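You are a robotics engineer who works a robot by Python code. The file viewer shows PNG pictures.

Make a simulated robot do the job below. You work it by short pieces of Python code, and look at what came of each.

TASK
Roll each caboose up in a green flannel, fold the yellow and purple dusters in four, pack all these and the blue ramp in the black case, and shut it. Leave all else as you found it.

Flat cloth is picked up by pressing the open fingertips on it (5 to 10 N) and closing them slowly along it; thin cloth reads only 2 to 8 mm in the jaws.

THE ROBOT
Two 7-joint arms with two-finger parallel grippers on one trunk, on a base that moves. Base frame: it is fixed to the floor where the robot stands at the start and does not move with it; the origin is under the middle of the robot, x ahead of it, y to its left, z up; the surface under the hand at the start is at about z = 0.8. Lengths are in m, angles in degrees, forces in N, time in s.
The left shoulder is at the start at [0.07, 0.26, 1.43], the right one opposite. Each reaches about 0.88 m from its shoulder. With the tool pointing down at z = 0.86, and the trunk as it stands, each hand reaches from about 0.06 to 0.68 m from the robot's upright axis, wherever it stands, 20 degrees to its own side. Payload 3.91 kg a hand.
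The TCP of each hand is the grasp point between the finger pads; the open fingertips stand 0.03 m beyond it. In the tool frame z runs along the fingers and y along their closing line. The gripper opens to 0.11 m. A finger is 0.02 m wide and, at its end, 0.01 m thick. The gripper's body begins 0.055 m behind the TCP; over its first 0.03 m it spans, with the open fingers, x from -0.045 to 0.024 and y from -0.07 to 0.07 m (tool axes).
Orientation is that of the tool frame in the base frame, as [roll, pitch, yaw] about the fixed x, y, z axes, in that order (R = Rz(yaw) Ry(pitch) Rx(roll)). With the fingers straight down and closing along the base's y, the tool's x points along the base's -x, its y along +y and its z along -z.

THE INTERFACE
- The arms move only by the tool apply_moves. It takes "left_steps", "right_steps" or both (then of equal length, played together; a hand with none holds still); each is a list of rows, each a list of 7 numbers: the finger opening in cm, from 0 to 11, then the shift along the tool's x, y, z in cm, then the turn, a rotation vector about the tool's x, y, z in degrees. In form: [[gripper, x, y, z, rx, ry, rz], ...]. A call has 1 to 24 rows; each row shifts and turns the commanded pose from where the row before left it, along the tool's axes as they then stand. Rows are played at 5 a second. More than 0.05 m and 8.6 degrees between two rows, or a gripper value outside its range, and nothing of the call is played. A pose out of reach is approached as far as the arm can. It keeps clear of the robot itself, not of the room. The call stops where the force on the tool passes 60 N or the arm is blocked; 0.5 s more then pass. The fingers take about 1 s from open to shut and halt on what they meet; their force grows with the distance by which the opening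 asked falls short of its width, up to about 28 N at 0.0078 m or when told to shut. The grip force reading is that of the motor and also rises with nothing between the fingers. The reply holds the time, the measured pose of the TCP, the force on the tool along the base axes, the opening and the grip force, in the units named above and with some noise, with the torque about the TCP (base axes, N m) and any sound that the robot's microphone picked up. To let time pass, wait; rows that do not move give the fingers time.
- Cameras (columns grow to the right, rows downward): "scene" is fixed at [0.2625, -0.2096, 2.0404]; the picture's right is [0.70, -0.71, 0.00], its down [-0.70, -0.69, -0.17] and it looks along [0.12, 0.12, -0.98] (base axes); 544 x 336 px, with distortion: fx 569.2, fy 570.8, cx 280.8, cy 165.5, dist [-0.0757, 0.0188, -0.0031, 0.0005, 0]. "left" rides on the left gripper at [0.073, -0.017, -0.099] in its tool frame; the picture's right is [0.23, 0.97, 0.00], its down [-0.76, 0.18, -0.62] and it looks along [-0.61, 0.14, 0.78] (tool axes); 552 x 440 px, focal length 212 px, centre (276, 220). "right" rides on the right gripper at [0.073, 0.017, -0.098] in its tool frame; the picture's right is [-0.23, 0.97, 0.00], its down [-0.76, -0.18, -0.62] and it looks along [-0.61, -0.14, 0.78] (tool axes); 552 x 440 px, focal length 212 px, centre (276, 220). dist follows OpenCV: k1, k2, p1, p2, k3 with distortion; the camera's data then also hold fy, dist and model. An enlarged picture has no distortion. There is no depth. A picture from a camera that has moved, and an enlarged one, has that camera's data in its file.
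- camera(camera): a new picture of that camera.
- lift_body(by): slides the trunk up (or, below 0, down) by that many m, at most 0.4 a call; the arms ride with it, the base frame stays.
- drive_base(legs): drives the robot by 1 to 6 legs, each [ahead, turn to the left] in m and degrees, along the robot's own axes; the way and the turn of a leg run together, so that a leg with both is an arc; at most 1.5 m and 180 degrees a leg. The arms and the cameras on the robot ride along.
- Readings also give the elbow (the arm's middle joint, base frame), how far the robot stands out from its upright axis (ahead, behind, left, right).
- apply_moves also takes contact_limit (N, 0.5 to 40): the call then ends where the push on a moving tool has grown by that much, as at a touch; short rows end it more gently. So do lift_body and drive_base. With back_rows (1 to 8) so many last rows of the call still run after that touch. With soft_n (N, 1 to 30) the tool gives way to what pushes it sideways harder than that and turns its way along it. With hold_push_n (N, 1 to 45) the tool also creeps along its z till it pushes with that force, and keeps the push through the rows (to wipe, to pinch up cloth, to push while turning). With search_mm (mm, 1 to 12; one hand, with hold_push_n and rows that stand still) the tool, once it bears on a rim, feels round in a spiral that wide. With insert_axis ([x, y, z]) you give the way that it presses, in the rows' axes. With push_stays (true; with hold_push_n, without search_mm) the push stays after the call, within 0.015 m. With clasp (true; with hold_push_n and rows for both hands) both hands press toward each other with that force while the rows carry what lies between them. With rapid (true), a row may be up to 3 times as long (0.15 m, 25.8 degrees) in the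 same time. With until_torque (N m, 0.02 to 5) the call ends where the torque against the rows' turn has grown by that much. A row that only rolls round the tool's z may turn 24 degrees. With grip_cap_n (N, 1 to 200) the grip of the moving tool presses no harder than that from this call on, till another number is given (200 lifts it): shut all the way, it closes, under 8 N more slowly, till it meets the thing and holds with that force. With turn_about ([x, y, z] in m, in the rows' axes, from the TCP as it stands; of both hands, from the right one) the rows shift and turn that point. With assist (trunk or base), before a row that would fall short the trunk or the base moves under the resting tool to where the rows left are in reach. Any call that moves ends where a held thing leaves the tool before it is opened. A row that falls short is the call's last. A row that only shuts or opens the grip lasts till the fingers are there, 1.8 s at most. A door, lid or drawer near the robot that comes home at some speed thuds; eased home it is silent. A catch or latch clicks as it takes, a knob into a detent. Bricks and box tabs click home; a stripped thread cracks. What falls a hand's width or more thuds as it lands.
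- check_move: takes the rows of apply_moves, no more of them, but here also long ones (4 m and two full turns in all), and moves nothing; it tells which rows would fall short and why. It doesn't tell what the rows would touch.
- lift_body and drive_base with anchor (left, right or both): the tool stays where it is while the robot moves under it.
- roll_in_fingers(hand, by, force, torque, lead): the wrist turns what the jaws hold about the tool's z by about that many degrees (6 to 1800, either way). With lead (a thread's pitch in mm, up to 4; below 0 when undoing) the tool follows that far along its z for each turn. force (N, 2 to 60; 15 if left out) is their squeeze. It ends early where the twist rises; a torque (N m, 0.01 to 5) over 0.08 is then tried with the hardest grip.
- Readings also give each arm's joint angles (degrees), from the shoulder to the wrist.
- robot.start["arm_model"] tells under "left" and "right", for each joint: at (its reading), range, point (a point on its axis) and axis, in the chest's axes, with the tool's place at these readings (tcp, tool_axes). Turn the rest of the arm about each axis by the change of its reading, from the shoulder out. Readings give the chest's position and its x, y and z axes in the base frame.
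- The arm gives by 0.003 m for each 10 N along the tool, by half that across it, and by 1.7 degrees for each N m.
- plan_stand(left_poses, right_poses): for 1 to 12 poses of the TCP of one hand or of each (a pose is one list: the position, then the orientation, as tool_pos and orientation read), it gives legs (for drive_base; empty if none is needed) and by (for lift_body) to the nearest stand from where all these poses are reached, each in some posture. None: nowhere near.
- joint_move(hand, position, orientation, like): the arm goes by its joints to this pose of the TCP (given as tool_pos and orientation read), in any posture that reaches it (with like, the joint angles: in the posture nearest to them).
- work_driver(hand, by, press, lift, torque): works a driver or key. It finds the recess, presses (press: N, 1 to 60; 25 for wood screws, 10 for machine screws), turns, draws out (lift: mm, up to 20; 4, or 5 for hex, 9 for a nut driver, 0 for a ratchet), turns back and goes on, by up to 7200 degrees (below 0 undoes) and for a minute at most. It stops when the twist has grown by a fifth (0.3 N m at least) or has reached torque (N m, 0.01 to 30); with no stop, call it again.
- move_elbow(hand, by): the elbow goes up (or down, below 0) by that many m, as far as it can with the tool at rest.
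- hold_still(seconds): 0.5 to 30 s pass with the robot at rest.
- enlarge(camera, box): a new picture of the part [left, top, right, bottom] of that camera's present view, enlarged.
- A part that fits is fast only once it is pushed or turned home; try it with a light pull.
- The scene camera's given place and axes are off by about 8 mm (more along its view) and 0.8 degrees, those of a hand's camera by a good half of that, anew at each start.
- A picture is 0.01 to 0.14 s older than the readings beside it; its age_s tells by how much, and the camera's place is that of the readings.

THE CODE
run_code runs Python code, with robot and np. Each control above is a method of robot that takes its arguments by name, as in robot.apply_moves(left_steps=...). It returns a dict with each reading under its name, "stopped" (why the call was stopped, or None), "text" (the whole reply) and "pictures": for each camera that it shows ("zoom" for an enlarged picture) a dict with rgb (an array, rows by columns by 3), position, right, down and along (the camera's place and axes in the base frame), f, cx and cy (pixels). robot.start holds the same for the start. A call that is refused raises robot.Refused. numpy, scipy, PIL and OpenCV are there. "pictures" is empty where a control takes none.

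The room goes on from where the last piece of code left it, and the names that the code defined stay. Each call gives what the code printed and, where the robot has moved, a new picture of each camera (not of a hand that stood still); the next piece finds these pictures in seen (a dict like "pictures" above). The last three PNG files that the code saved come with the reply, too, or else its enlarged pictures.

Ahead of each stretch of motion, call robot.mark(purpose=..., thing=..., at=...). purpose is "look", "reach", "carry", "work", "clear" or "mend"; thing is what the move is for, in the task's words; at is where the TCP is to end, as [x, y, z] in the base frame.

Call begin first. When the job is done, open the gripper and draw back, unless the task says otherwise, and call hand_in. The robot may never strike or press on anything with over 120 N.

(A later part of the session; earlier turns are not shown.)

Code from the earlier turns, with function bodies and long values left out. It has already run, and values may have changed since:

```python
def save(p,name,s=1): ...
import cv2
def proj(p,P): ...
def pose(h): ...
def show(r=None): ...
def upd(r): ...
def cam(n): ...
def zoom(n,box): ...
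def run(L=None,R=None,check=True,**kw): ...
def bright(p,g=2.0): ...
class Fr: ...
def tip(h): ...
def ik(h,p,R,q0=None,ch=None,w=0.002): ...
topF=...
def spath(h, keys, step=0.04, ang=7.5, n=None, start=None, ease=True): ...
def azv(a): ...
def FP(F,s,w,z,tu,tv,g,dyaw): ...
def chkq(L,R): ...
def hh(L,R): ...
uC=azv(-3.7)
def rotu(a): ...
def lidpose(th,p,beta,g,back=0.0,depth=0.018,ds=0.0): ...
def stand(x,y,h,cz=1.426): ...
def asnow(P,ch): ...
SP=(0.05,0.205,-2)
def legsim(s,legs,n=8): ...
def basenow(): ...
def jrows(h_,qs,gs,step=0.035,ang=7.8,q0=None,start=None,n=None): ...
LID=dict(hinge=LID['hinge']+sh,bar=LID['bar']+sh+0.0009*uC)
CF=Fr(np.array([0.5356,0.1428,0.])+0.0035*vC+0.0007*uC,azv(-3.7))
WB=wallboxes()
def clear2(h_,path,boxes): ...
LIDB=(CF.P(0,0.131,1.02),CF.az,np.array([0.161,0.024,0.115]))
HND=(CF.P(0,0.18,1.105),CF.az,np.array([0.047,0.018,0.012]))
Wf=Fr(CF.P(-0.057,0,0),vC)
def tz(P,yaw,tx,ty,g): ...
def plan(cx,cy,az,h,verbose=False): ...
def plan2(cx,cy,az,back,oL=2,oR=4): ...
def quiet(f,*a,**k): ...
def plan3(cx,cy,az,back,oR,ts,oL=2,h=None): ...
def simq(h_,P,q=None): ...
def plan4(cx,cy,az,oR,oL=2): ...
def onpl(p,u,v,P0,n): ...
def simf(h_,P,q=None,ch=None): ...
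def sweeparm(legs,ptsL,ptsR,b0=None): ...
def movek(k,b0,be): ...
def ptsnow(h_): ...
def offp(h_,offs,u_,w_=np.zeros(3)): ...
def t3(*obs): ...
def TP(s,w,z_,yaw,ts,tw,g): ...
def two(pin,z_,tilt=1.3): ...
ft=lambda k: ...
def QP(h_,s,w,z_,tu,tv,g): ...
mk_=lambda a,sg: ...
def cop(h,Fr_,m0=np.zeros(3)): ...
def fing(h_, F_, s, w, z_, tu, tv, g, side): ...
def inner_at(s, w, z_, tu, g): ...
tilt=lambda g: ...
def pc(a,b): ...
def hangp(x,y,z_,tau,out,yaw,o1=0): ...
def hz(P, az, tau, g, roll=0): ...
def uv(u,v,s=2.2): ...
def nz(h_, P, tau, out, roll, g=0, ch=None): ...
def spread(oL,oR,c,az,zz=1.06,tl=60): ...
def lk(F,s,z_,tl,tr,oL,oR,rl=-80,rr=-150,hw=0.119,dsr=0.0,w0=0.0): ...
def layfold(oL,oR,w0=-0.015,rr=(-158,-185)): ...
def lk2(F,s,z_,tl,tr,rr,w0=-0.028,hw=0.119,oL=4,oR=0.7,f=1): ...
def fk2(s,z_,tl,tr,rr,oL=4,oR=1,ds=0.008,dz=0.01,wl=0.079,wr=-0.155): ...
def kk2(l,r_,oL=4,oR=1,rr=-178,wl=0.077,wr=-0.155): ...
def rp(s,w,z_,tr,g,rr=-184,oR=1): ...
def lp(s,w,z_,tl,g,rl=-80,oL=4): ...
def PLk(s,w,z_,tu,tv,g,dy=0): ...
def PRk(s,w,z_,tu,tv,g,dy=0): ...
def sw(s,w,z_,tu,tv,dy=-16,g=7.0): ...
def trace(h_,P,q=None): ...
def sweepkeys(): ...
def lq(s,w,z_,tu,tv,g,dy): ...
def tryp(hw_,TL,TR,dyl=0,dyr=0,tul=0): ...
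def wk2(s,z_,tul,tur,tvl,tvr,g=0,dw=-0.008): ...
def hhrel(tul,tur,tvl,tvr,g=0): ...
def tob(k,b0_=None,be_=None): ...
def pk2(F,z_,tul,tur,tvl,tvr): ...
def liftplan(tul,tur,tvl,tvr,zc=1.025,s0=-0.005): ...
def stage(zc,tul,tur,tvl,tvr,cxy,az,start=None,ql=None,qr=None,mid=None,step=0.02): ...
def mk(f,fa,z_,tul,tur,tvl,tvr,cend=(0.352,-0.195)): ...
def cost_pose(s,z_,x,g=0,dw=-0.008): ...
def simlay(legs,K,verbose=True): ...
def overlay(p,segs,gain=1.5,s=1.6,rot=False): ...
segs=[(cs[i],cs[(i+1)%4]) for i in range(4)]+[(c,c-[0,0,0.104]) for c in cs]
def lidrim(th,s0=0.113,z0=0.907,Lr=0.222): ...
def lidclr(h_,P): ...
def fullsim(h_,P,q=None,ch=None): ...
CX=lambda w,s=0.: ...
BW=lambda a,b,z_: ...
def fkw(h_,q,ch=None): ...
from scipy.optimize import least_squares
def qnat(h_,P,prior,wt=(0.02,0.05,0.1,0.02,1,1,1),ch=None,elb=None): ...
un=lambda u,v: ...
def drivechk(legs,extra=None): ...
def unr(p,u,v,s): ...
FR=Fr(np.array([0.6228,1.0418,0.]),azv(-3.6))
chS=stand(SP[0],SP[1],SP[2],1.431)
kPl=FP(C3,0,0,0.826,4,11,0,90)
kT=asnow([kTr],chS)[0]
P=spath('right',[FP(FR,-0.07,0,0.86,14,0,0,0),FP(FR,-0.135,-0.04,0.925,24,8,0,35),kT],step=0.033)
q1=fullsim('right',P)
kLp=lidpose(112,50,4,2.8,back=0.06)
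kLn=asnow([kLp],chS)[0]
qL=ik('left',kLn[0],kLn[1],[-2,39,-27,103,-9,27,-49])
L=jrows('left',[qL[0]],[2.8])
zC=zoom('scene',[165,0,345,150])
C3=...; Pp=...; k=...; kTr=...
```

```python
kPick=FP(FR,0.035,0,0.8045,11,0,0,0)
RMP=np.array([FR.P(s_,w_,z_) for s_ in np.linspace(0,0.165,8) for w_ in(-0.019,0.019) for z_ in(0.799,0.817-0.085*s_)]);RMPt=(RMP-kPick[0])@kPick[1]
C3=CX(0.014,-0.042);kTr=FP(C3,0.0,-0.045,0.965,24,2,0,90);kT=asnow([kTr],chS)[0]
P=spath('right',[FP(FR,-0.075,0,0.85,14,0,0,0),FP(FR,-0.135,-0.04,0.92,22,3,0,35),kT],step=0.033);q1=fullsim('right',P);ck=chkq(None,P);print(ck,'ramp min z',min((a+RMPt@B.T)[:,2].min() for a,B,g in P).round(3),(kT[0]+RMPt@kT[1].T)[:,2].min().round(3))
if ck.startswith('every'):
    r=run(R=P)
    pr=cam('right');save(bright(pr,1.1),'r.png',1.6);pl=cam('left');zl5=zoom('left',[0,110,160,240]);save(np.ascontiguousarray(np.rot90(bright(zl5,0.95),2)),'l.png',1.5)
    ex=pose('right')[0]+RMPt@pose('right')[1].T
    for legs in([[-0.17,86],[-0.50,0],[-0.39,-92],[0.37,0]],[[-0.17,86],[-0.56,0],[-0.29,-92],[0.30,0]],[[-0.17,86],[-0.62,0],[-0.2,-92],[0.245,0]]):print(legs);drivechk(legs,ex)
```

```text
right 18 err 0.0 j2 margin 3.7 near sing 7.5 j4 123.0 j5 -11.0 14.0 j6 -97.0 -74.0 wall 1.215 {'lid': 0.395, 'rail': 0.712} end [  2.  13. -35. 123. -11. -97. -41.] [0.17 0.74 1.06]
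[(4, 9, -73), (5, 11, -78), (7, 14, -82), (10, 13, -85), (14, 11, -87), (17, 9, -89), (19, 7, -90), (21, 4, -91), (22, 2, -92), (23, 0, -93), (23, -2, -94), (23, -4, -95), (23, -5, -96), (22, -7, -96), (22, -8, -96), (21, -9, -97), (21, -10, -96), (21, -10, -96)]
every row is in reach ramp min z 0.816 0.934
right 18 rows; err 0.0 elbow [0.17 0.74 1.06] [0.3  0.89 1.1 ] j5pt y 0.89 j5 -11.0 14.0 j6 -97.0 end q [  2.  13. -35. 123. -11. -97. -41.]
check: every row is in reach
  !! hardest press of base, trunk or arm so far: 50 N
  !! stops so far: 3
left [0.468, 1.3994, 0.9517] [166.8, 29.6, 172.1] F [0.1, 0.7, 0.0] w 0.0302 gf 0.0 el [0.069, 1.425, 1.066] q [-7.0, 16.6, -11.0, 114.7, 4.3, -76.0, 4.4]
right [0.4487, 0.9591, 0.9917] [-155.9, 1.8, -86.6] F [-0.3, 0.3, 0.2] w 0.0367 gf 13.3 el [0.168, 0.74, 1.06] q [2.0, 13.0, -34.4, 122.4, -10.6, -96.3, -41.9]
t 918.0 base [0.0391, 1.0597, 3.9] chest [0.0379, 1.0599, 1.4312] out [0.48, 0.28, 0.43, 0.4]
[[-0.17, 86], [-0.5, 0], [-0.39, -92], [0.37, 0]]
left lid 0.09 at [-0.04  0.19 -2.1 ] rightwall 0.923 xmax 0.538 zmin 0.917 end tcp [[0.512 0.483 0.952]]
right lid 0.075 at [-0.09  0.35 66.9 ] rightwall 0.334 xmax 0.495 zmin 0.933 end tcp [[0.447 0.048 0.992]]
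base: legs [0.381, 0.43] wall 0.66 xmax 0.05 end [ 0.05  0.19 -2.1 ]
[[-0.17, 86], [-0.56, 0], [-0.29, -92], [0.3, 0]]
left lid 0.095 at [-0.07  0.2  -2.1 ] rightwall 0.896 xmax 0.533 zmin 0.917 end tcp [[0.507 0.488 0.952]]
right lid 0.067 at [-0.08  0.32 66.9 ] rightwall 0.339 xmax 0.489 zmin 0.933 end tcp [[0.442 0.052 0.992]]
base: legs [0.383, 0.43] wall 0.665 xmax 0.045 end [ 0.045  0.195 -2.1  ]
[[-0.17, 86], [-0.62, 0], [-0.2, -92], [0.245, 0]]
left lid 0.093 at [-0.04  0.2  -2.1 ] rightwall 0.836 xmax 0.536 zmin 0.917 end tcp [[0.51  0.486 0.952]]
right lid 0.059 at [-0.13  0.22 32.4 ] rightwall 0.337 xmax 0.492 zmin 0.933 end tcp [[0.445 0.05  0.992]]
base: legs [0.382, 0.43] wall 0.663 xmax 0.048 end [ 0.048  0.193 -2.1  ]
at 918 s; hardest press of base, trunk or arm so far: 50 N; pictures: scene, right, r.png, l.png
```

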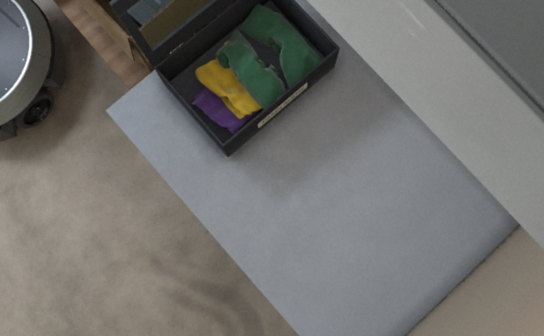

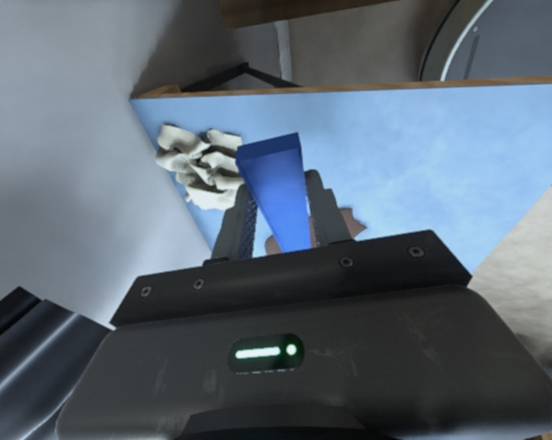

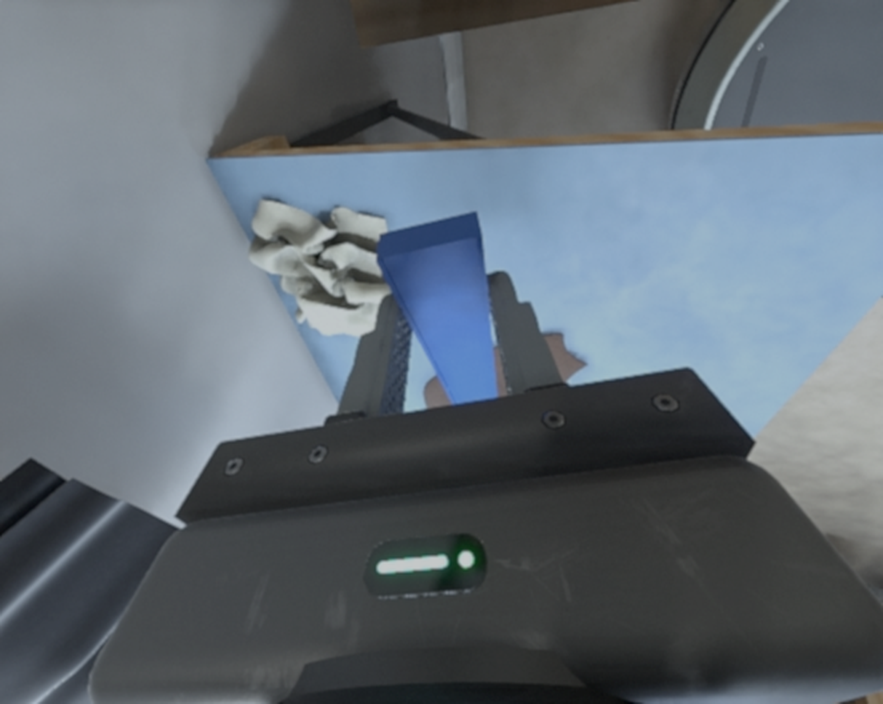

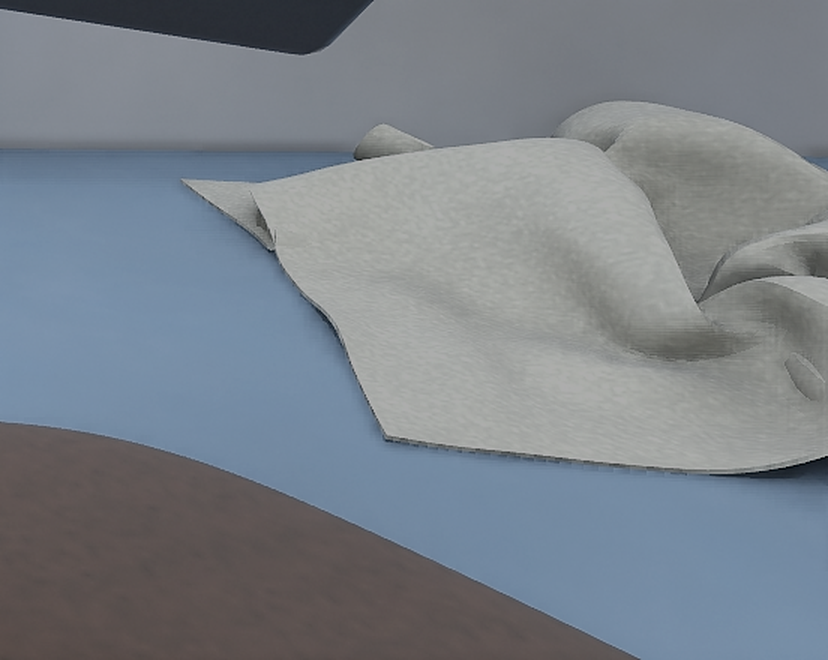

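```python
legs=[[-0.17,86],[-0.545,0],[-0.29,-92]];drivechk(legs,ex)
r=upd(robot.drive_base(legs=legs));show(r)
s0=basenow();f=least_squares(lambda v:(np.array(legsim(s0,[(v[0],v[1]),(v[2],v[3])])[-1])-SP)*[1,1,0.003]+0*v[0],[0.15,0,0.15,0]);print(f.x)
for legs in([[0.30,0]],[[0.30,-2-s0[2]]]):print(legs);drivechk(legs,pose('right')[0]+RMPt@pose('right')[1].T)
```

```text
left lid 0.215 at [-0.26  0.22 -2.1 ] rightwall 0.911 xmax 0.402 zmin 0.917 end tcp [[0.207 0.514 0.952]]
right lid 0.068 at [-0.08  0.33 66.9 ] rightwall 0.354 xmax 0.484 zmin 0.933 end tcp [[0.142 0.078 0.992]]
base: legs [0.434, 0.43] wall 0.691 xmax 0.018 end [-0.255  0.221 -2.1  ]
  !! hardest press of base, trunk or arm so far: 50 N
  !! stops so far: 3
  !! cut short: leg 3
left [0.2036, 0.5113, 0.9515] [166.7, 29.6, 166.5] F [0.4, 0.6, 0.4] w 0.0302 gf 0.1 el [-0.191, 0.576, 1.066] q [-7.0, 16.5, -10.8, 114.6, 4.1, -75.9, 4.4]
right [0.1413, 0.0746, 0.9921] [-155.9, 1.9, -92.3] F [-0.5, 0.3, -0.3] w 0.0367 gf 14.0 el [-0.159, -0.116, 1.06] q [2.0, 12.9, -34.3, 122.5, -10.5, -96.3, -42.0]
t 929.0 base [-0.2592, 0.2224, -1.8] chest [-0.2576, 0.2152, 1.4312] out [0.48, 0.28, 0.43, 0.4]
[-1.7209 -1.53    2.0306  1.33  ]
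[[0.3, 0]]
left lid 0.108 at [-0.07  0.22 -1.8 ] rightwall 0.937 xmax 0.53 zmin 0.916 end tcp [[0.503 0.502 0.952]]
right lid 0.064 at [ 0.04  0.21 -1.8 ] rightwall 0.349 xmax 0.488 zmin 0.934 end tcp [[0.441 0.065 0.992]]
base: legs [0.377, 0.718] wall 0.683 xmax 0.041 end [ 0.041  0.213 -1.8  ]
[[0.3, -0.19999999999999996]]
left lid 0.106 at [-0.03  0.22 -1.95] rightwall 0.937 xmax 0.531 zmin 0.916 end tcp [[0.504 0.5   0.952]]
right lid 0.066 at [ 0.04  0.21 -2.  ] rightwall 0.349 xmax 0.488 zmin 0.934 end tcp [[0.441 0.063 0.992]]
base: legs [0.378, 0.718] wall 0.682 xmax 0.041 end [ 0.041  0.212 -2.   ]
at 929 s; hardest press of base, trunk or arm so far: 50 N; pictures: scene, right, left
```

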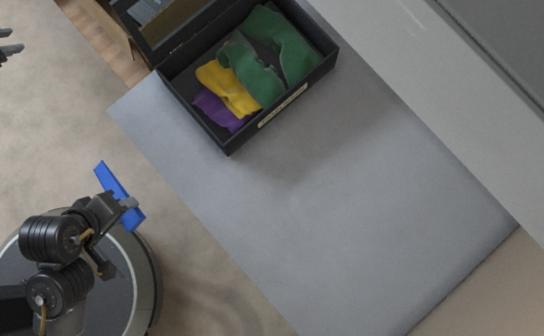

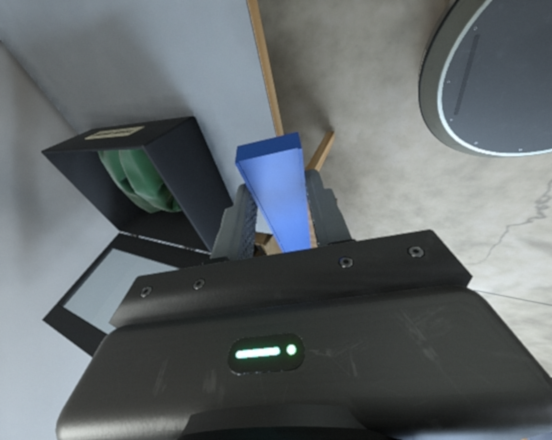

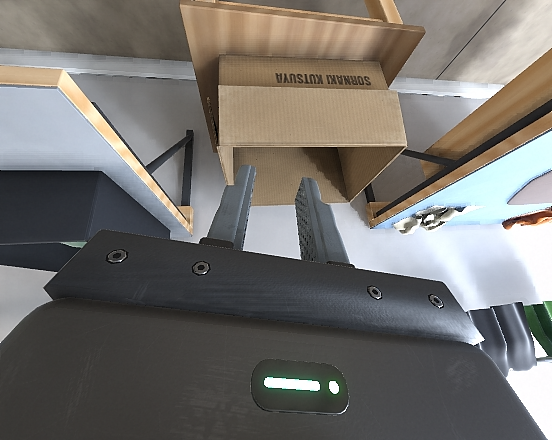

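```python
print(r['text']);print(r['stopped'])
zR=zoom('scene',[80,145,170,240]);save(bright(zR,1.3),'s.png',1.6)
p,R_=pose('right');im=overlay(zR,[(p+R_@RMPt[i],p+R_@RMPt[i+28]) for i in range(4)],1.3);save(im,'a.png')
```

```text
clock: 929.0
left_tool_pos: [0.2036, 0.5113, 0.9515]
left_orientation: [166.7, 29.6, 166.5]
left_contact_force: [0.4, 0.6, 0.4]
left_moment: [-0.08, 0.08, -0.04]
left_width: 0.0302
left_gripper_force: 0.1
left_joint angles: [-7.0, 16.5, -10.8, 114.6, 4.1, -75.9, 4.4]
left_elbow: [-0.191, 0.576, 1.066]
right_tool_pos: [0.1413, 0.0746, 0.9921]
right_orientation: [-155.9, 1.9, -92.3]
right_contact_force: [-0.5, 0.3, -0.3]
right_moment: [-0.03, -0.07, -0.02]
right_width: 0.0367
right_gripper_force: 14.0
right_joint angles: [2.0, 12.9, -34.3, 122.5, -10.5, -96.3, -42.0]
right_elbow: [-0.159, -0.116, 1.06]
trunk travel left (down, up): [-0.941, -0.001]
robot x, y, heading: [-0.2592, 0.2224, -1.8]
stands out: [0.48, 0.28, 0.43, 0.4]
chest position: [-0.2576, 0.2152, 1.4312]
chest axes: [[0.9995, -0.0307, 0.0], [0.0307, 0.9995, 0.0002], [0.0, -0.0002, 1.0]]
hardest press of base, trunk or arm so far: 50 N
stops so far: 3
cut short: leg 3
None
at 929 s; hardest press of base, trunk or arm so far: 50 N; pictures: s.png, a.png
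```

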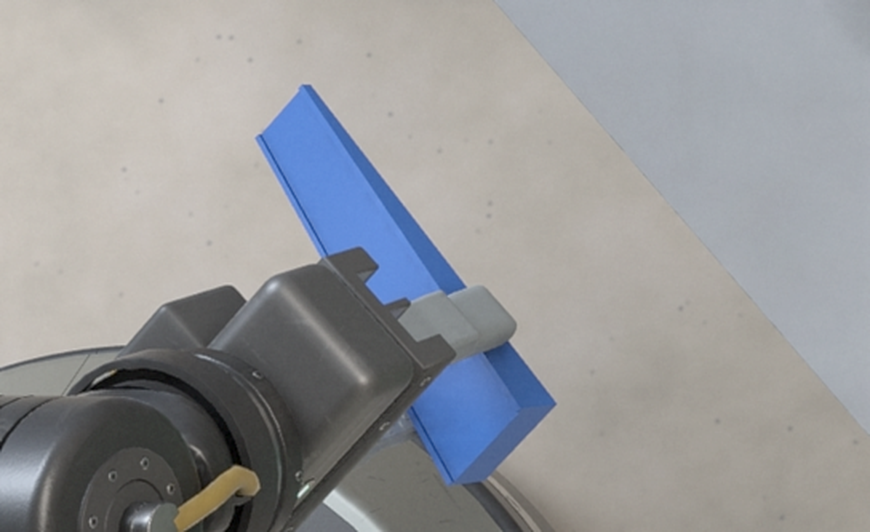

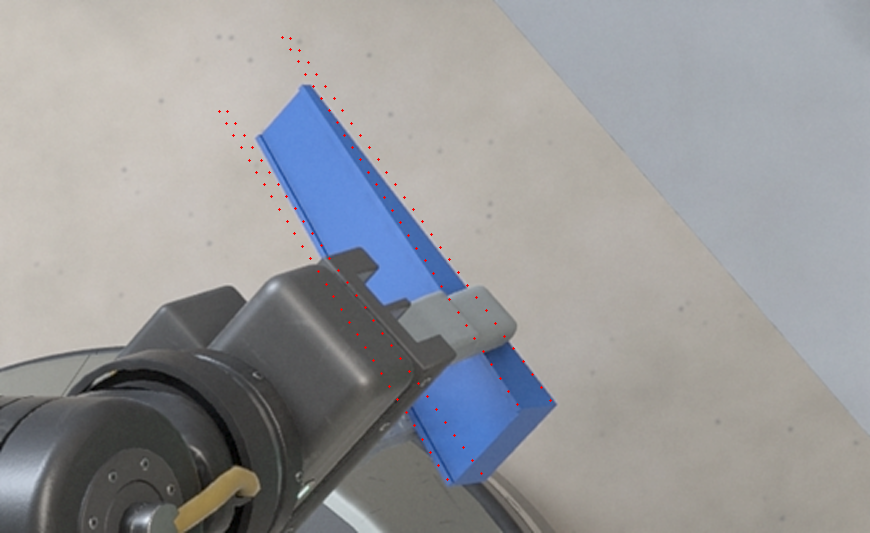

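```python
RMP=np.array([FR.P(s_,w_*(1-0.3*s_/0.146),z_) for s_ in np.linspace(0,0.146,8) for w_ in(-0.0195,0.0195) for z_ in(0.799,0.817-0.085*s_)]);RMPt=(RMP-kPick[0])@kPick[1]
r=upd(robot.drive_base(legs=[[0.305,-0.2]]));show(r)
pr=cam('right');save(overlay(pr,segs,1.7),'r.png');pl=cam('left');save(np.ascontiguousarray(np.rot90(bright(pl,1.2),2)),'l.png',1.6)
print(Wf.loc(tip('right')))
```

```text
!! hardest press of base, trunk or arm so far: 50 N
  !! stops so far: 3
left [0.5108, 0.4983, 0.9524] [166.7, 29.7, 166.0] F [0.1, 0.6, 0.5] w 0.0302 gf 0.0 el [0.119, 0.566, 1.066] q [-7.0, 16.5, -10.8, 114.7, 4.1, -75.9, 4.4]
right [0.4449, 0.0622, 0.9929] [-155.8, 1.9, -92.7] F [-0.8, 0.1, -0.1] w 0.0367 gf 13.6 el [0.145, -0.126, 1.06] q [2.0, 13.0, -34.3, 122.5, -10.6, -96.3, -42.0]
t 931.3 base [0.0518, 0.2056, -2.3] chest [0.0464, 0.2061, 1.4311] out [0.48, 0.28, 0.43, 0.4]
[-0.0887  0.0167  0.9656]
at 931 s; hardest press of base, trunk or arm so far: 50 N; pictures: scene, right, left, r.png, l.png
```

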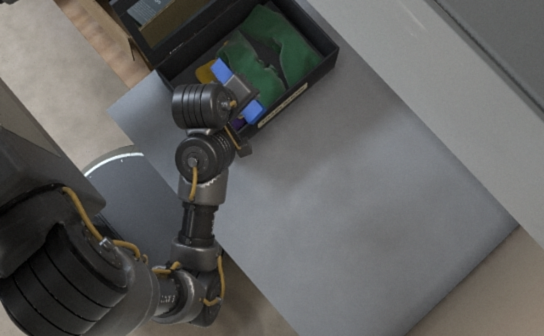

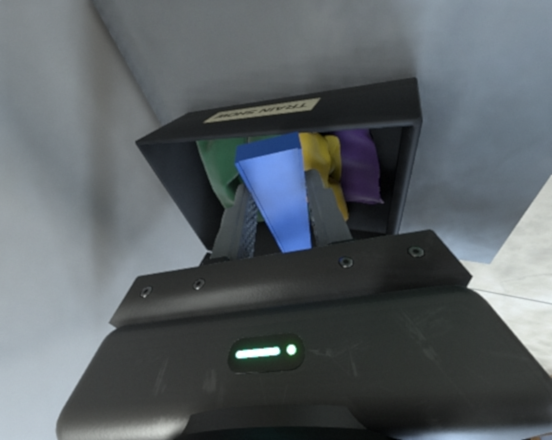

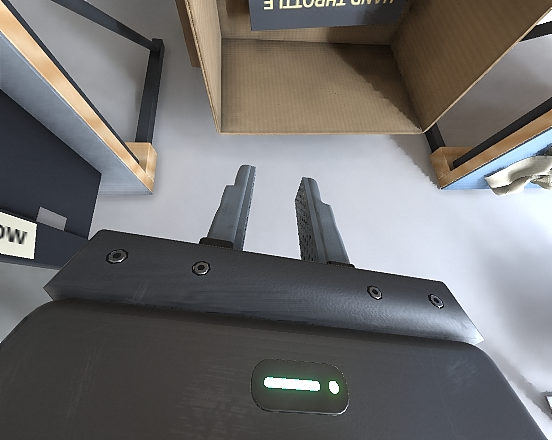

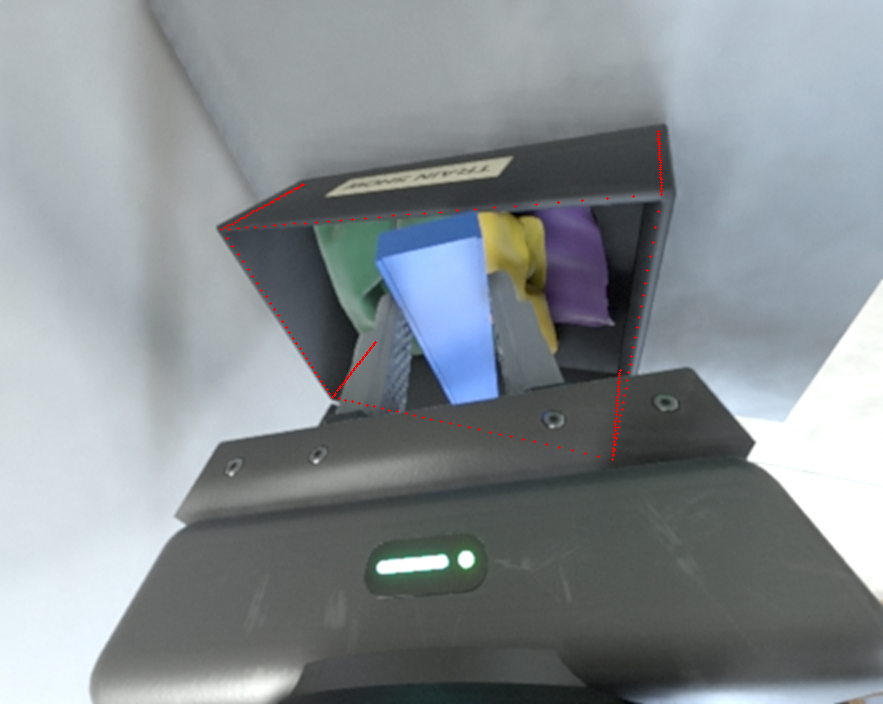

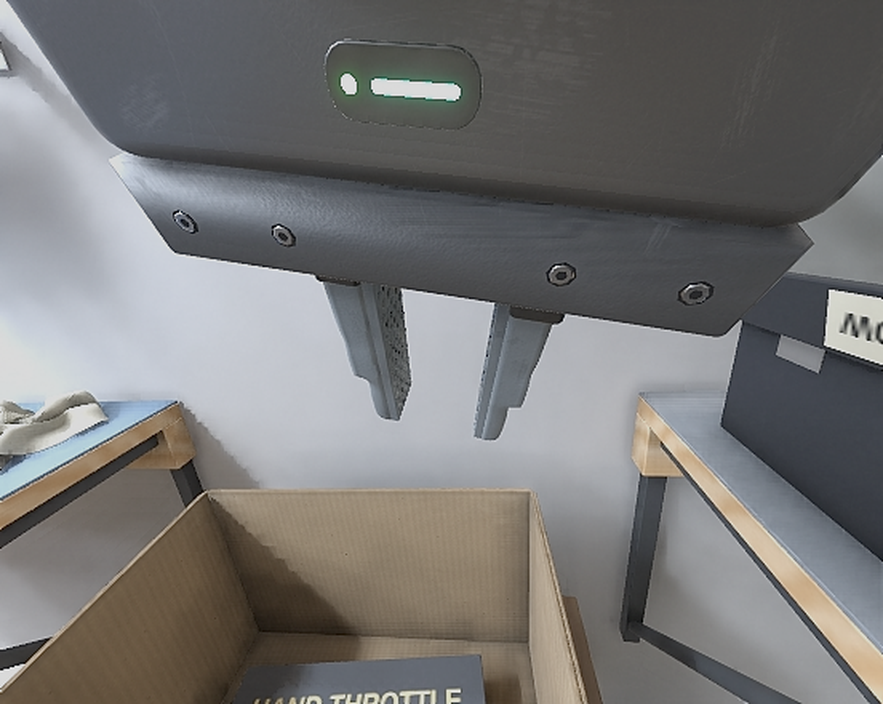

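```python
C3=CX(0.013,-0.037)
kLp=lidpose(106,50,4,2.8,back=0.055);qL=ik('left',kLp[0],kLp[1],[-2,39,-27,103,-9,27,-49]);print(kLp[0],qL[0].round())
L=jrows('left',[qL[0]],[2.8]);n=len(L)
R=spath('right',[FP(C3,0,-0.003,0.935,19,2,0,90),FP(C3,0,0,0.856,5,2,0,90)],n=n);fullsim('right',R);fullsim('left',L);o=clear2('right',R,WB);o2=clear2('left',L,{'lid':LIDB,'hnd':HND});ck=chkq(L,R);print(ck,hh(L,R).min())
X=np.array([[Wf.loc(x) for x in a+RMPt@B.T] for a,B,g in R]);m=X[...,2]<0.915;print('ramp s,w below rim',X[m].min(0).round(3),X[m].max(0).round(3))
if ck.startswith('every') and min(o[k][0] for k in WB)>0.008 and min(o2['lid'][0],o2['hnd'][0])>0.015:
    robot.mark(purpose='carry',thing='blue ramp',at=FP(C3,0,0,0.835,3,2,0,90)[0].tolist())
    r=run(L,R)
    pr=cam('right');save(bright(pr,1.8),'r.png',1.6);zl=zoom('left',[150,40,410,250]);save(bright(zl,1.4),'l.png',1.6)
```

```text
[0.5056 0.4105 1.0824] [ -6.  42. -26. 104.  -8.  28. -50.]
right 17 err 0.0 j2 margin 5.5 near sing 5.5 j4 122.0 j5 -11.0 -11.0 j6 -97.0 -94.0 wall 0.354 {'lid': 0.092, 'rail': 0.2} end [  5.  -3. -25.  94. -11. -94. -52.] [ 0.17 -0.03  1.06]
[(20, -10, -96), (19, -10, -97), (19, -11, -97), (18, -11, -97), (17, -11, -97), (17, -10, -97), (16, -10, -96), (15, -10, -96), (13, -10, -96), (12, -10, -96), (11, -10, -96), (9, -10, -96), (8, -10, -95), (7, -10, -95), (7, -11, -94), (6, -11, -94), (6, -11, -93)]
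left 17 err 0.0 j2 margin 24.8 near sing None j4 114.0 j5 -5.0 4.0 j6 -73.0 29.0 wall 1.048 {'lid': 0.109, 'rail': 0.392} end [ -5.  44. -28. 104.  -5.  29. -49.] [0.14 0.71 1.15]
[(25, 3, -72), (27, 3, -66), (29, 3, -60), (31, 2, -54), (32, 2, -48), (34, 2, -42), (35, 1, -35), (37, 1, -29), (38, 0, -23), (40, 0, -16), (41, 0, -10), (43, -1, -3), (45, -2, 3), (46, -2, 10), (48, -3, 17), (50, -4, 25), (51, -4, 28)]
right {'near': (0.028, 17), 'far': (0.166, 17), 'front': (0.049, 17), 'back': (0.106, 17), 'lid': (0.106, 17), 'minz': 0.8549}
left {'lid': (0.073, 17), 'hnd': (0.037, 17), 'minz': 0.9201}
every row is in reach 0.228
ramp s,w below rim [-0.074 -0.007  0.832] [0.073 0.035 0.915]
left 17 rows; err 0.0 elbow [0.12 0.57 1.07] [0.14 0.71 1.15] j5pt y 0.5 j5 -5.0 4.0 j6 -73.0 end q [ -5.  44. -28. 104.  -5.  29. -49.]
right 17 rows; err 0.0 elbow [ 0.15 -0.12  1.06] [ 0.17 -0.03  1.06] j5pt y 0.01 j5 -11.0 -11.0 j6 -97.0 end q [  5.  -3. -25.  94. -11. -94. -52.]
check: every row is in reach
  !! hardest press of base, trunk or arm so far: 50 N
  !! stops so far: 3
left [0.5072, 0.4103, 1.0827] [80.6, 7.7, 35.9] F [0.7, 0.5, 0.2] w 0.0271 gf 0.0 el [0.142, 0.715, 1.147] q [-4.9, 44.0, -29.5, 104.7, -3.1, 28.5, -48.5]
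right [0.4628, 0.1128, 0.8864] [-174.9, 2.0, -93.4] F [-0.5, 0.4, -0.3] w 0.0367 gf 13.1 el [0.168, -0.029, 1.057] q [4.5, -2.5, -25.4, 94.0, -11.5, -93.7, -51.8]
t 935.1 base [0.0518, 0.2056, -2.3] chest [0.049, 0.2062, 1.4312] out [0.48, 0.28, 0.6, 0.32]
at 935 s; hardest press of base, trunk or arm so far: 50 N; pictures: scene, right, left, r.png, l.png
```

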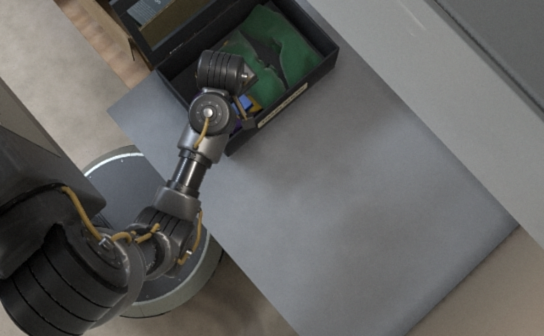

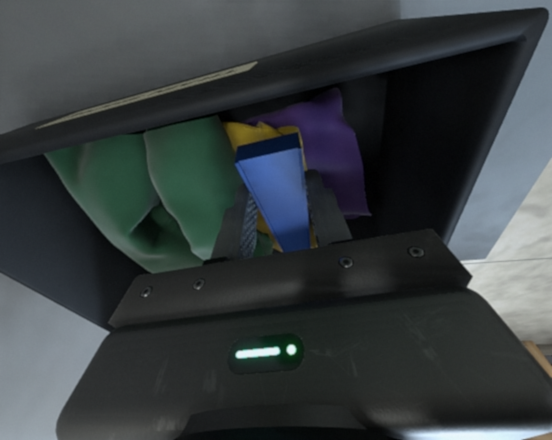

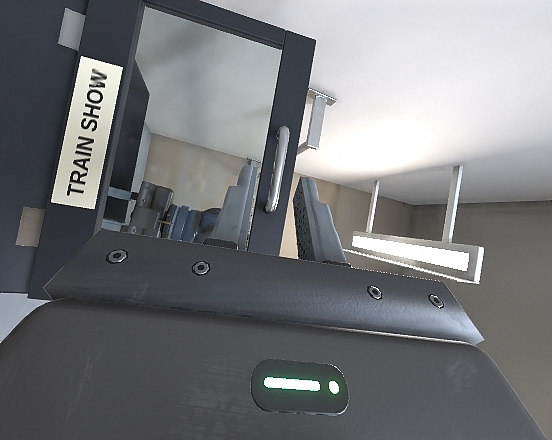

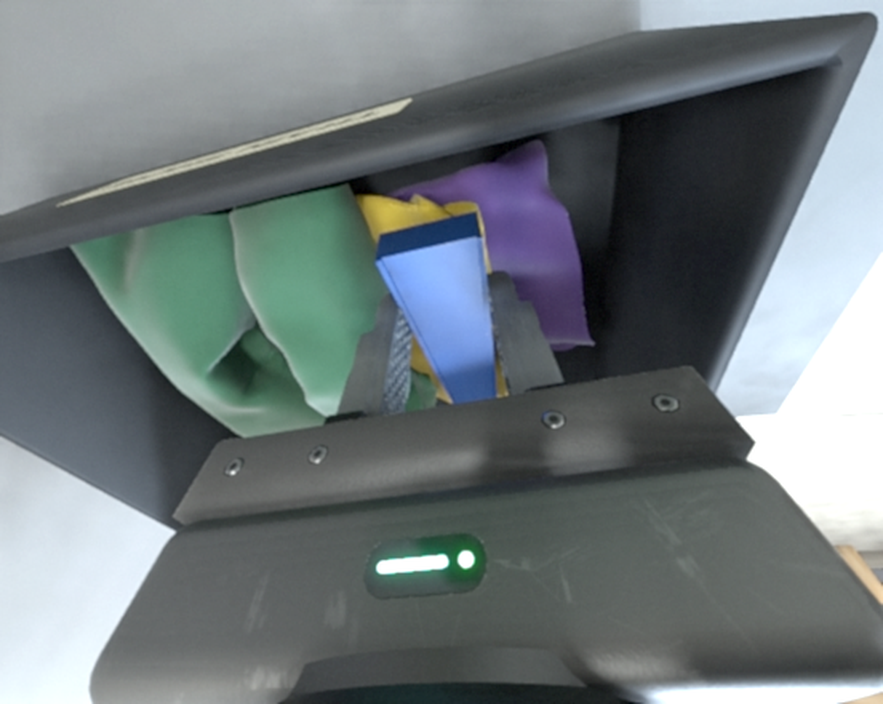

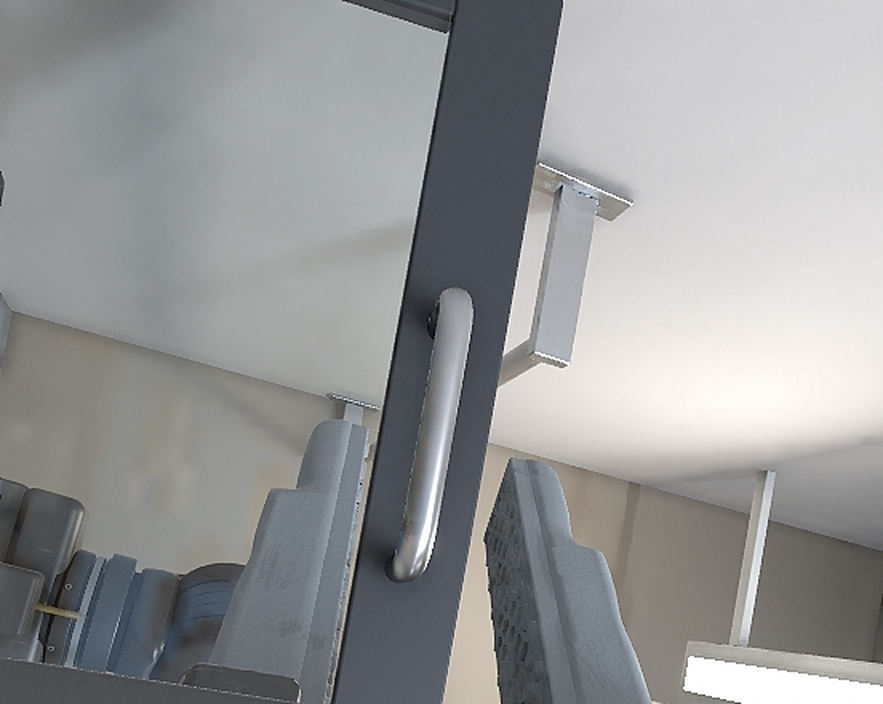

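```python
C3=CX(0.012,-0.037)
P=[FP(C3,0,0,z_,tu,2,0,90) for z_,tu in zip(np.linspace(0.852,0.828,7),np.linspace(4.5,3,7))];fullsim('right',P);clear2('right',P,WB)
r=run(R=P,contact_limit=2.0);print(Wf.loc(tip('right')))
pr=cam('right');save(bright(pr,1.9),'r.png',1.6)
```

```text
right 7 err 0.0 j2 margin 5.2 near sing 5.2 j4 93.0 j5 -11.0 -11.0 j6 -93.0 -90.0 wall 0.449 {'lid': 0.092, 'rail': 0.201} end [  5.  -3. -25.  88. -11. -90. -52.] [ 0.17 -0.03  1.06]
[(5, -11, -93), (5, -11, -92), (5, -11, -92), (5, -11, -91), (5, -11, -91), (5, -11, -90), (5, -11, -90)]
right {'near': (0.011, 7), 'far': (0.157, 7), 'front': (0.032, 7), 'back': (0.102, 7), 'lid': (0.106, 2), 'minz': 0.8272}
right 7 rows; err 0.0 elbow [ 0.17 -0.03  1.06] [ 0.17 -0.03  1.06] j5pt y 0.06 j5 -11.0 -11.0 j6 -93.0 end q [  5.  -3. -25.  88. -11. -90. -52.]
check: every row is in reach
  !! hardest press of base, trunk or arm so far: 50 N
  !! stops so far: 3
left [0.5077, 0.4104, 1.0828] [80.6, 7.7, 35.9] F [0.5, 0.7, 0.5] w 0.0271 gf 0.0 el [0.142, 0.715, 1.147] q [-4.8, 44.0, -29.5, 104.7, -3.1, 28.5, -48.5]
right [0.4642, 0.1133, 0.8578] [-177.2, 2.0, -93.9] F [-0.4, 0.3, 1.1] w 0.037 gf 13.7 el [0.174, -0.025, 1.059] q [5.5, -3.2, -24.4, 87.3, -11.5, -90.3, -52.2]
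t 937.2 base [0.0518, 0.2056, -2.3] chest [0.0491, 0.2061, 1.4312] out [0.48, 0.28, 0.6, 0.32]
[-0.0365  0.0116  0.8279]
at 937 s; hardest press of base, trunk or arm so far: 50 N; pictures: scene, right, r.png
```

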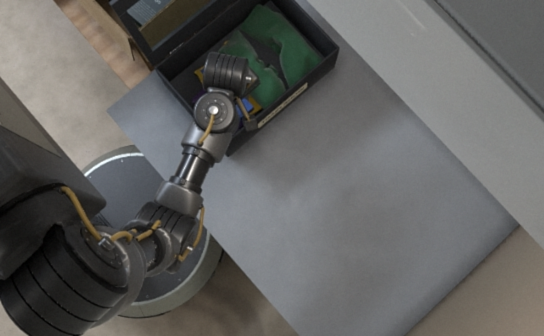

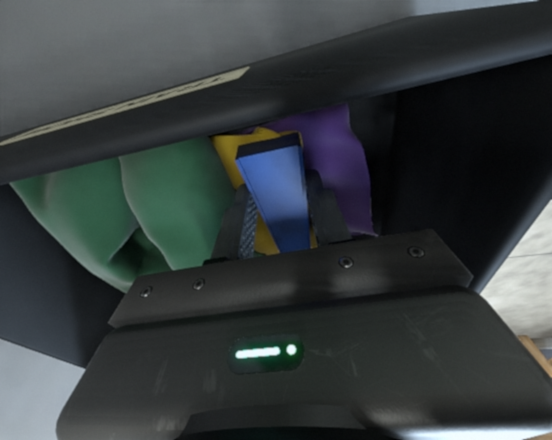

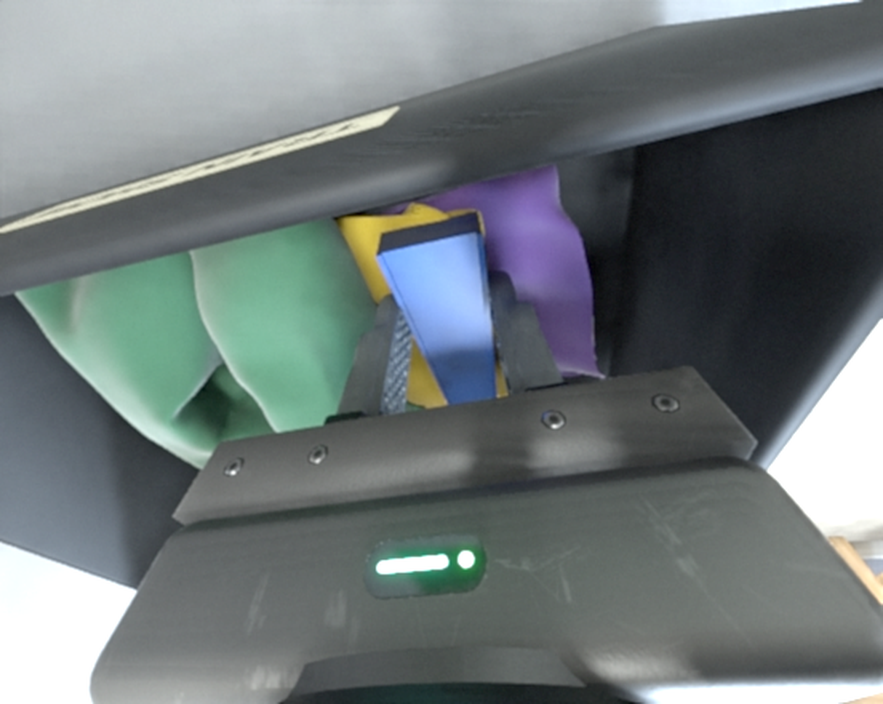

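```python
zl=zoom('left',[225,105,335,235]);s=1.8;im=cv2.resize(bright(zl,1.4),None,fx=s,fy=s,interpolation=cv2.INTER_CUBIC)
for th,col in((98,(255,0,0)),(100,(0,255,0)),(102,(0,0,255))):
    for s_ in np.linspace(-0.036,0.036,7):
        u,v=proj(zl,LID['hinge']+rotu(-th)@(LID['bar']+s_*uC-LID['hinge']));cv2.circle(im,(int(u*s),int(v*s)),3,col,-1)
save(im,'l.png')
zs=zoom('scene',[100,0,260,100]);im=cv2.resize(bright(zs,1.7),None,fx=s,fy=s,interpolation=cv2.INTER_CUBIC);save(overlay(zs,lidrim(100),1.7),'s.png')
pl=cam('left');im=overlay(pl,[(LID['hinge']+rotu(-100)@(CF.P(a,b,0.9165)-LID['hinge']),LID['hinge']+rotu(-100)@(CF.P(c,d,0.9165)-LID['hinge'])) for a,b,c,d in((-0.16,-0.111,0.16,-0.111),(0.16,-0.111,0.16,0.113))],1.3);save(im,'a.png')
```

```text
at 937 s; hardest press of base, trunk or arm so far: 50 N; pictures: l.png, s.png, a.png
```

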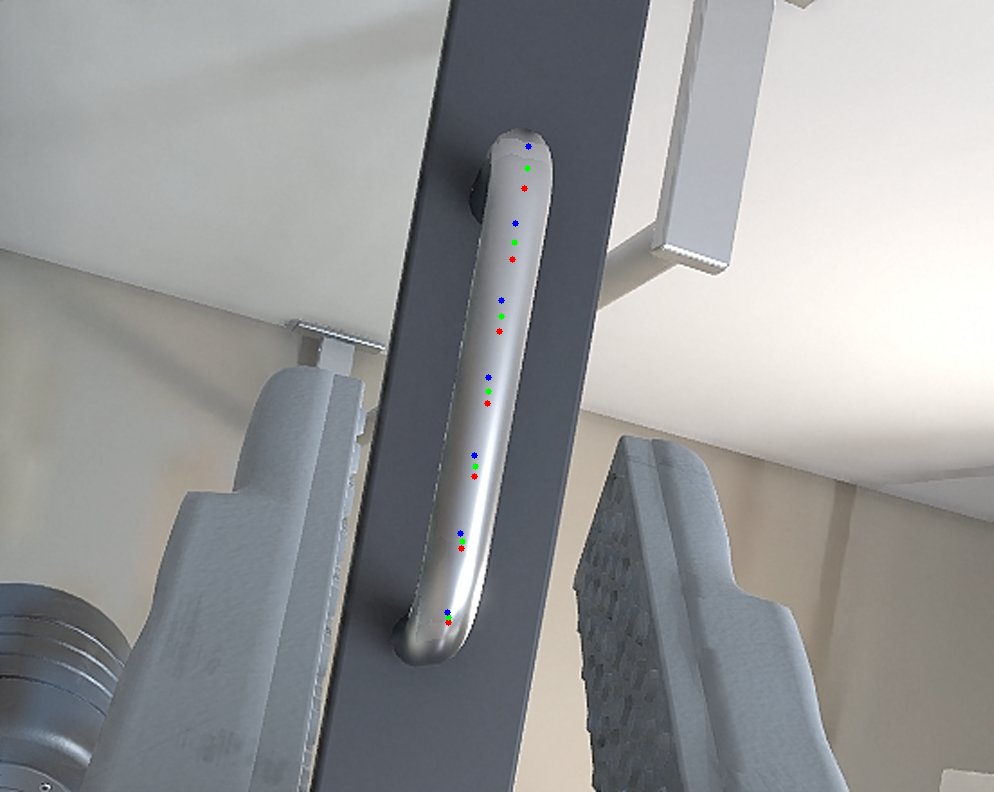

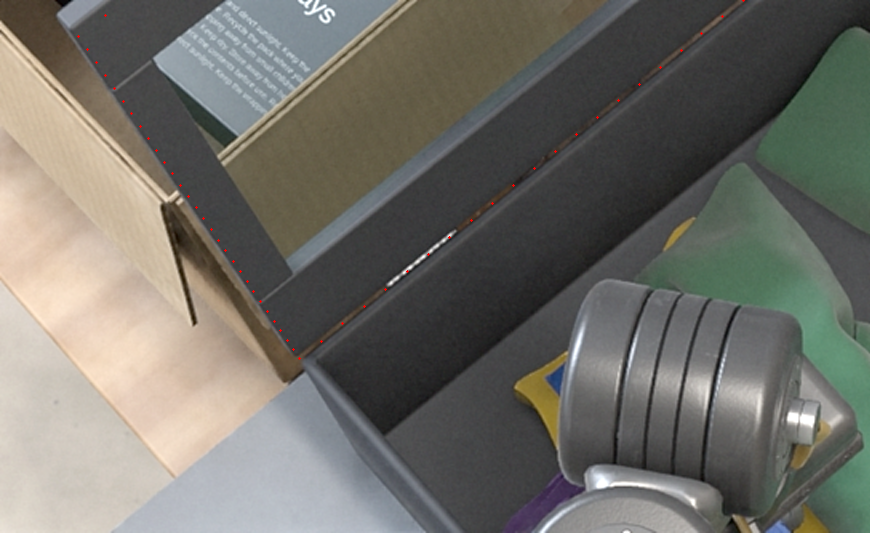

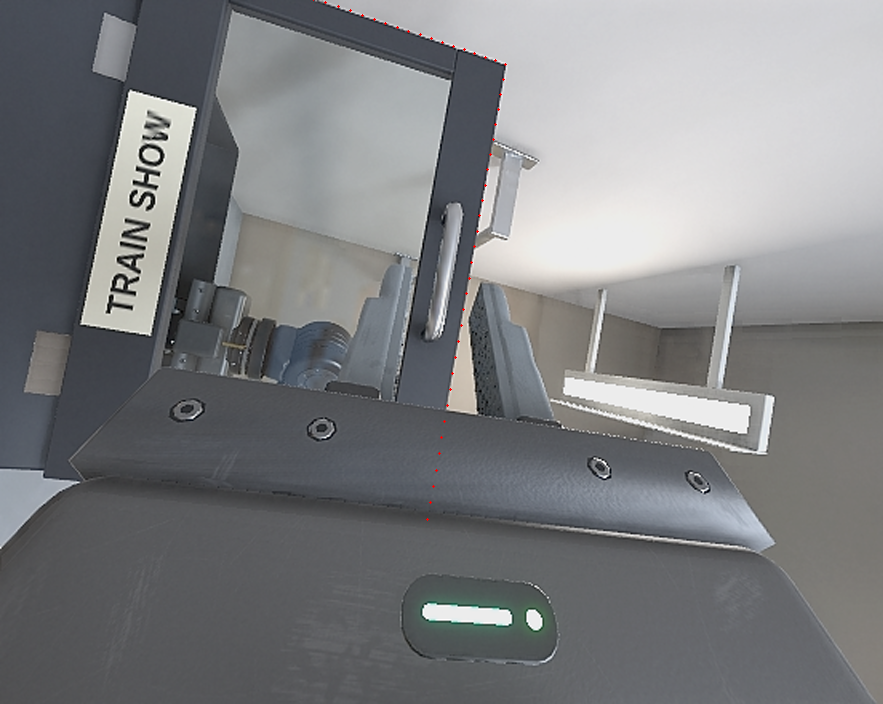

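```python
p,R_=pose('right');kRest=FP(Fr(np.array([0.47,-0.16,0.]),azv(-3.7)),0,0,0.93,20,0,4.8,90)
P0=[(p,R_,4.2),(p+[0,0,0.001],R_,4.7)]
P=spath('right',[FP(C3,0,0,0.885,8,1,4.7,90),FP(C3,0.005,-0.035,0.945,21,0,4.7,90),kRest],start=P0[-1],step=0.032);R=P0+P;n=len(R)
L=spath('left',[lidpose(101.5,50,4,2.8,back=0.018),lidpose(100,50,4,2.8)],n=n)
fullsim('right',R);fullsim('left',L);o=clear2('right',R,WB);ck=chkq(L,R);print(ck,hh(L,R).min(),lidclr('right',R))
ARC=[lidpose(t,50,-12+16*min(t,82)/82,0) for t in np.linspace(100,0,21)];print('arc vs right',hh(ARC,[R[-1]]*21).min());fullsim('left',L+ARC)
if ck.startswith('every') and min(o[k][0] for k in WB)>0.008:
    robot.mark(purpose='reach',thing='black case',at=L[-1][0].tolist())
    r=run(L,R,grip_cap_n=200)
    zl=zoom('left',[190,60,390,260]);save(bright(zl,1.3),'l.png',1.4)
    zC=zoom('scene',[150,0,345,160]);save(bright(zC,1.6),'s.png',2)
```

```text
right 16 err 0.0 j2 margin -0.1 near sing -0.1 j4 120.0 j5 -13.0 11.0 j6 -99.0 -90.0 wall 0.365 {'lid': 0.089, 'rail': 0.197} end [  -2.   -7.   20.  116.   11.  -93. -120.] [ 0.13 -0.02  1.05]
[(5, -11, -90), (5, -11, -90), (6, -11, -92), (7, -11, -95), (10, -11, -97), (14, -11, -99), (19, -12, -97), (18, -12, -96), (17, -11, -96), (16, -10, -95), (13, -9, -94), (10, -8, -93), (6, -6, -93), (1, -6, -92), (0, 4, -92), (0, 10, -92)]
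left 16 err 0.0 j2 margin 47.5 near sing None j4 108.0 j5 -7.0 -3.0 j6 14.0 28.0 wall 1.167 {'lid': 0.13, 'rail': 0.408} end [  4.  40. -34. 108.  -7.  14. -52.] [0.18 0.69 1.13]
[(51, -3, 27), (51, -3, 26), (51, -3, 25), (50, -4, 24), (50, -4, 23), (50, -4, 22), (50, -4, 21), (49, -5, 20), (49, -5, 19), (49, -5, 18), (49, -6, 17), (48, -6, 16), (48, -6, 15), (48, -6, 14), (48, -7, 13), (47, -7, 13)]
right {'near': (0.012, 1), 'far': (0.157, 1), 'front': (0.027, 9), 'back': (0.101, 1), 'lid': (0.103, 4), 'minz': 0.8261}
every row is in reach 0.207 0.106
arc vs right 0.114
left 37 err 0.0 j2 margin 12.6 near sing None j4 121.0 j5 -18.0 10.0 j6 -74.0 28.0 wall 0.888 {'lid': -0.051, 'rail': 0.211} end [ 37.  -3. -88.  82.  10. -74. -95.] [0.36 0.4  1.13]
[(51, -3, 27), (51, -3, 26), (51, -3, 25), (50, -4, 24), (50, -4, 23), (50, -4, 22), (50, -4, 21), (49, -5, 20), (49, -5, 19), (49, -5, 18), (49, -6, 17), (48, -6, 16), (48, -6, 15), (48, -6, 14), (48, -7, 13), (47, -7, 13), (47, -7, 13), (48, -8, 5), (48, -10, -1), (47, -12, -9), (46, -14, -17), (44, -15, -23), (42, -16, -30), (40, -17, -36), (37, -18, -42), (34, -18, -47), (31, -16, -52), (29, -14, -56), (27, -9, -60), (25, -3, -63), (24, 1, -65), (23, 5, -68), (21, 8, -69), (19, 9, -71), (17, 10, -72), (15, 10, -73), (13, 10, -74)]
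left 16 rows; err 0.0 elbow [0.14 0.69 1.13] [0.18 0.71 1.15] j5pt y 0.56 j5 -7.0 -3.0 j6 14.0 end q [  4.  40. -34. 108.  -7.  14. -52.]
right 16 rows; err 0.0 elbow [ 0.1  -0.11  1.05] [ 0.17 -0.02  1.06] j5pt y -0.11 j5 -13.0 11.0 j6 -99.0 end q [  -2.   -7.   20.  116.   11.  -93. -120.]
check: every row is in reach
  !! hardest press of base, trunk or arm so far: 50 N
  !! stops so far: 3
left [0.5365, 0.3476, 1.1005] [85.5, 4.0, 35.9] F [0.1, 0.7, 0.6] w 0.0271 gf 0.1 el [0.183, 0.69, 1.131] q [3.7, 39.7, -34.0, 108.3, -7.6, 13.7, -52.2]
right [0.4598, -0.159, 0.9586] [-160.1, -0.1, -93.6] F [-0.4, 0.5, 0.2] w 0.0468 gf 0.0 el [0.136, -0.004, 1.056] q [-0.4, -10.2, 26.3, 115.8, -4.8, -92.9, -112.0]
t 941.0 base [0.0518, 0.2056, -2.3] chest [0.0488, 0.2065, 1.4312] out [0.51, 0.28, 0.57, 0.45]
at 941 s; hardest press of base, trunk or arm so far: 50 N; pictures: scene, right, left, l.png, s.png
```

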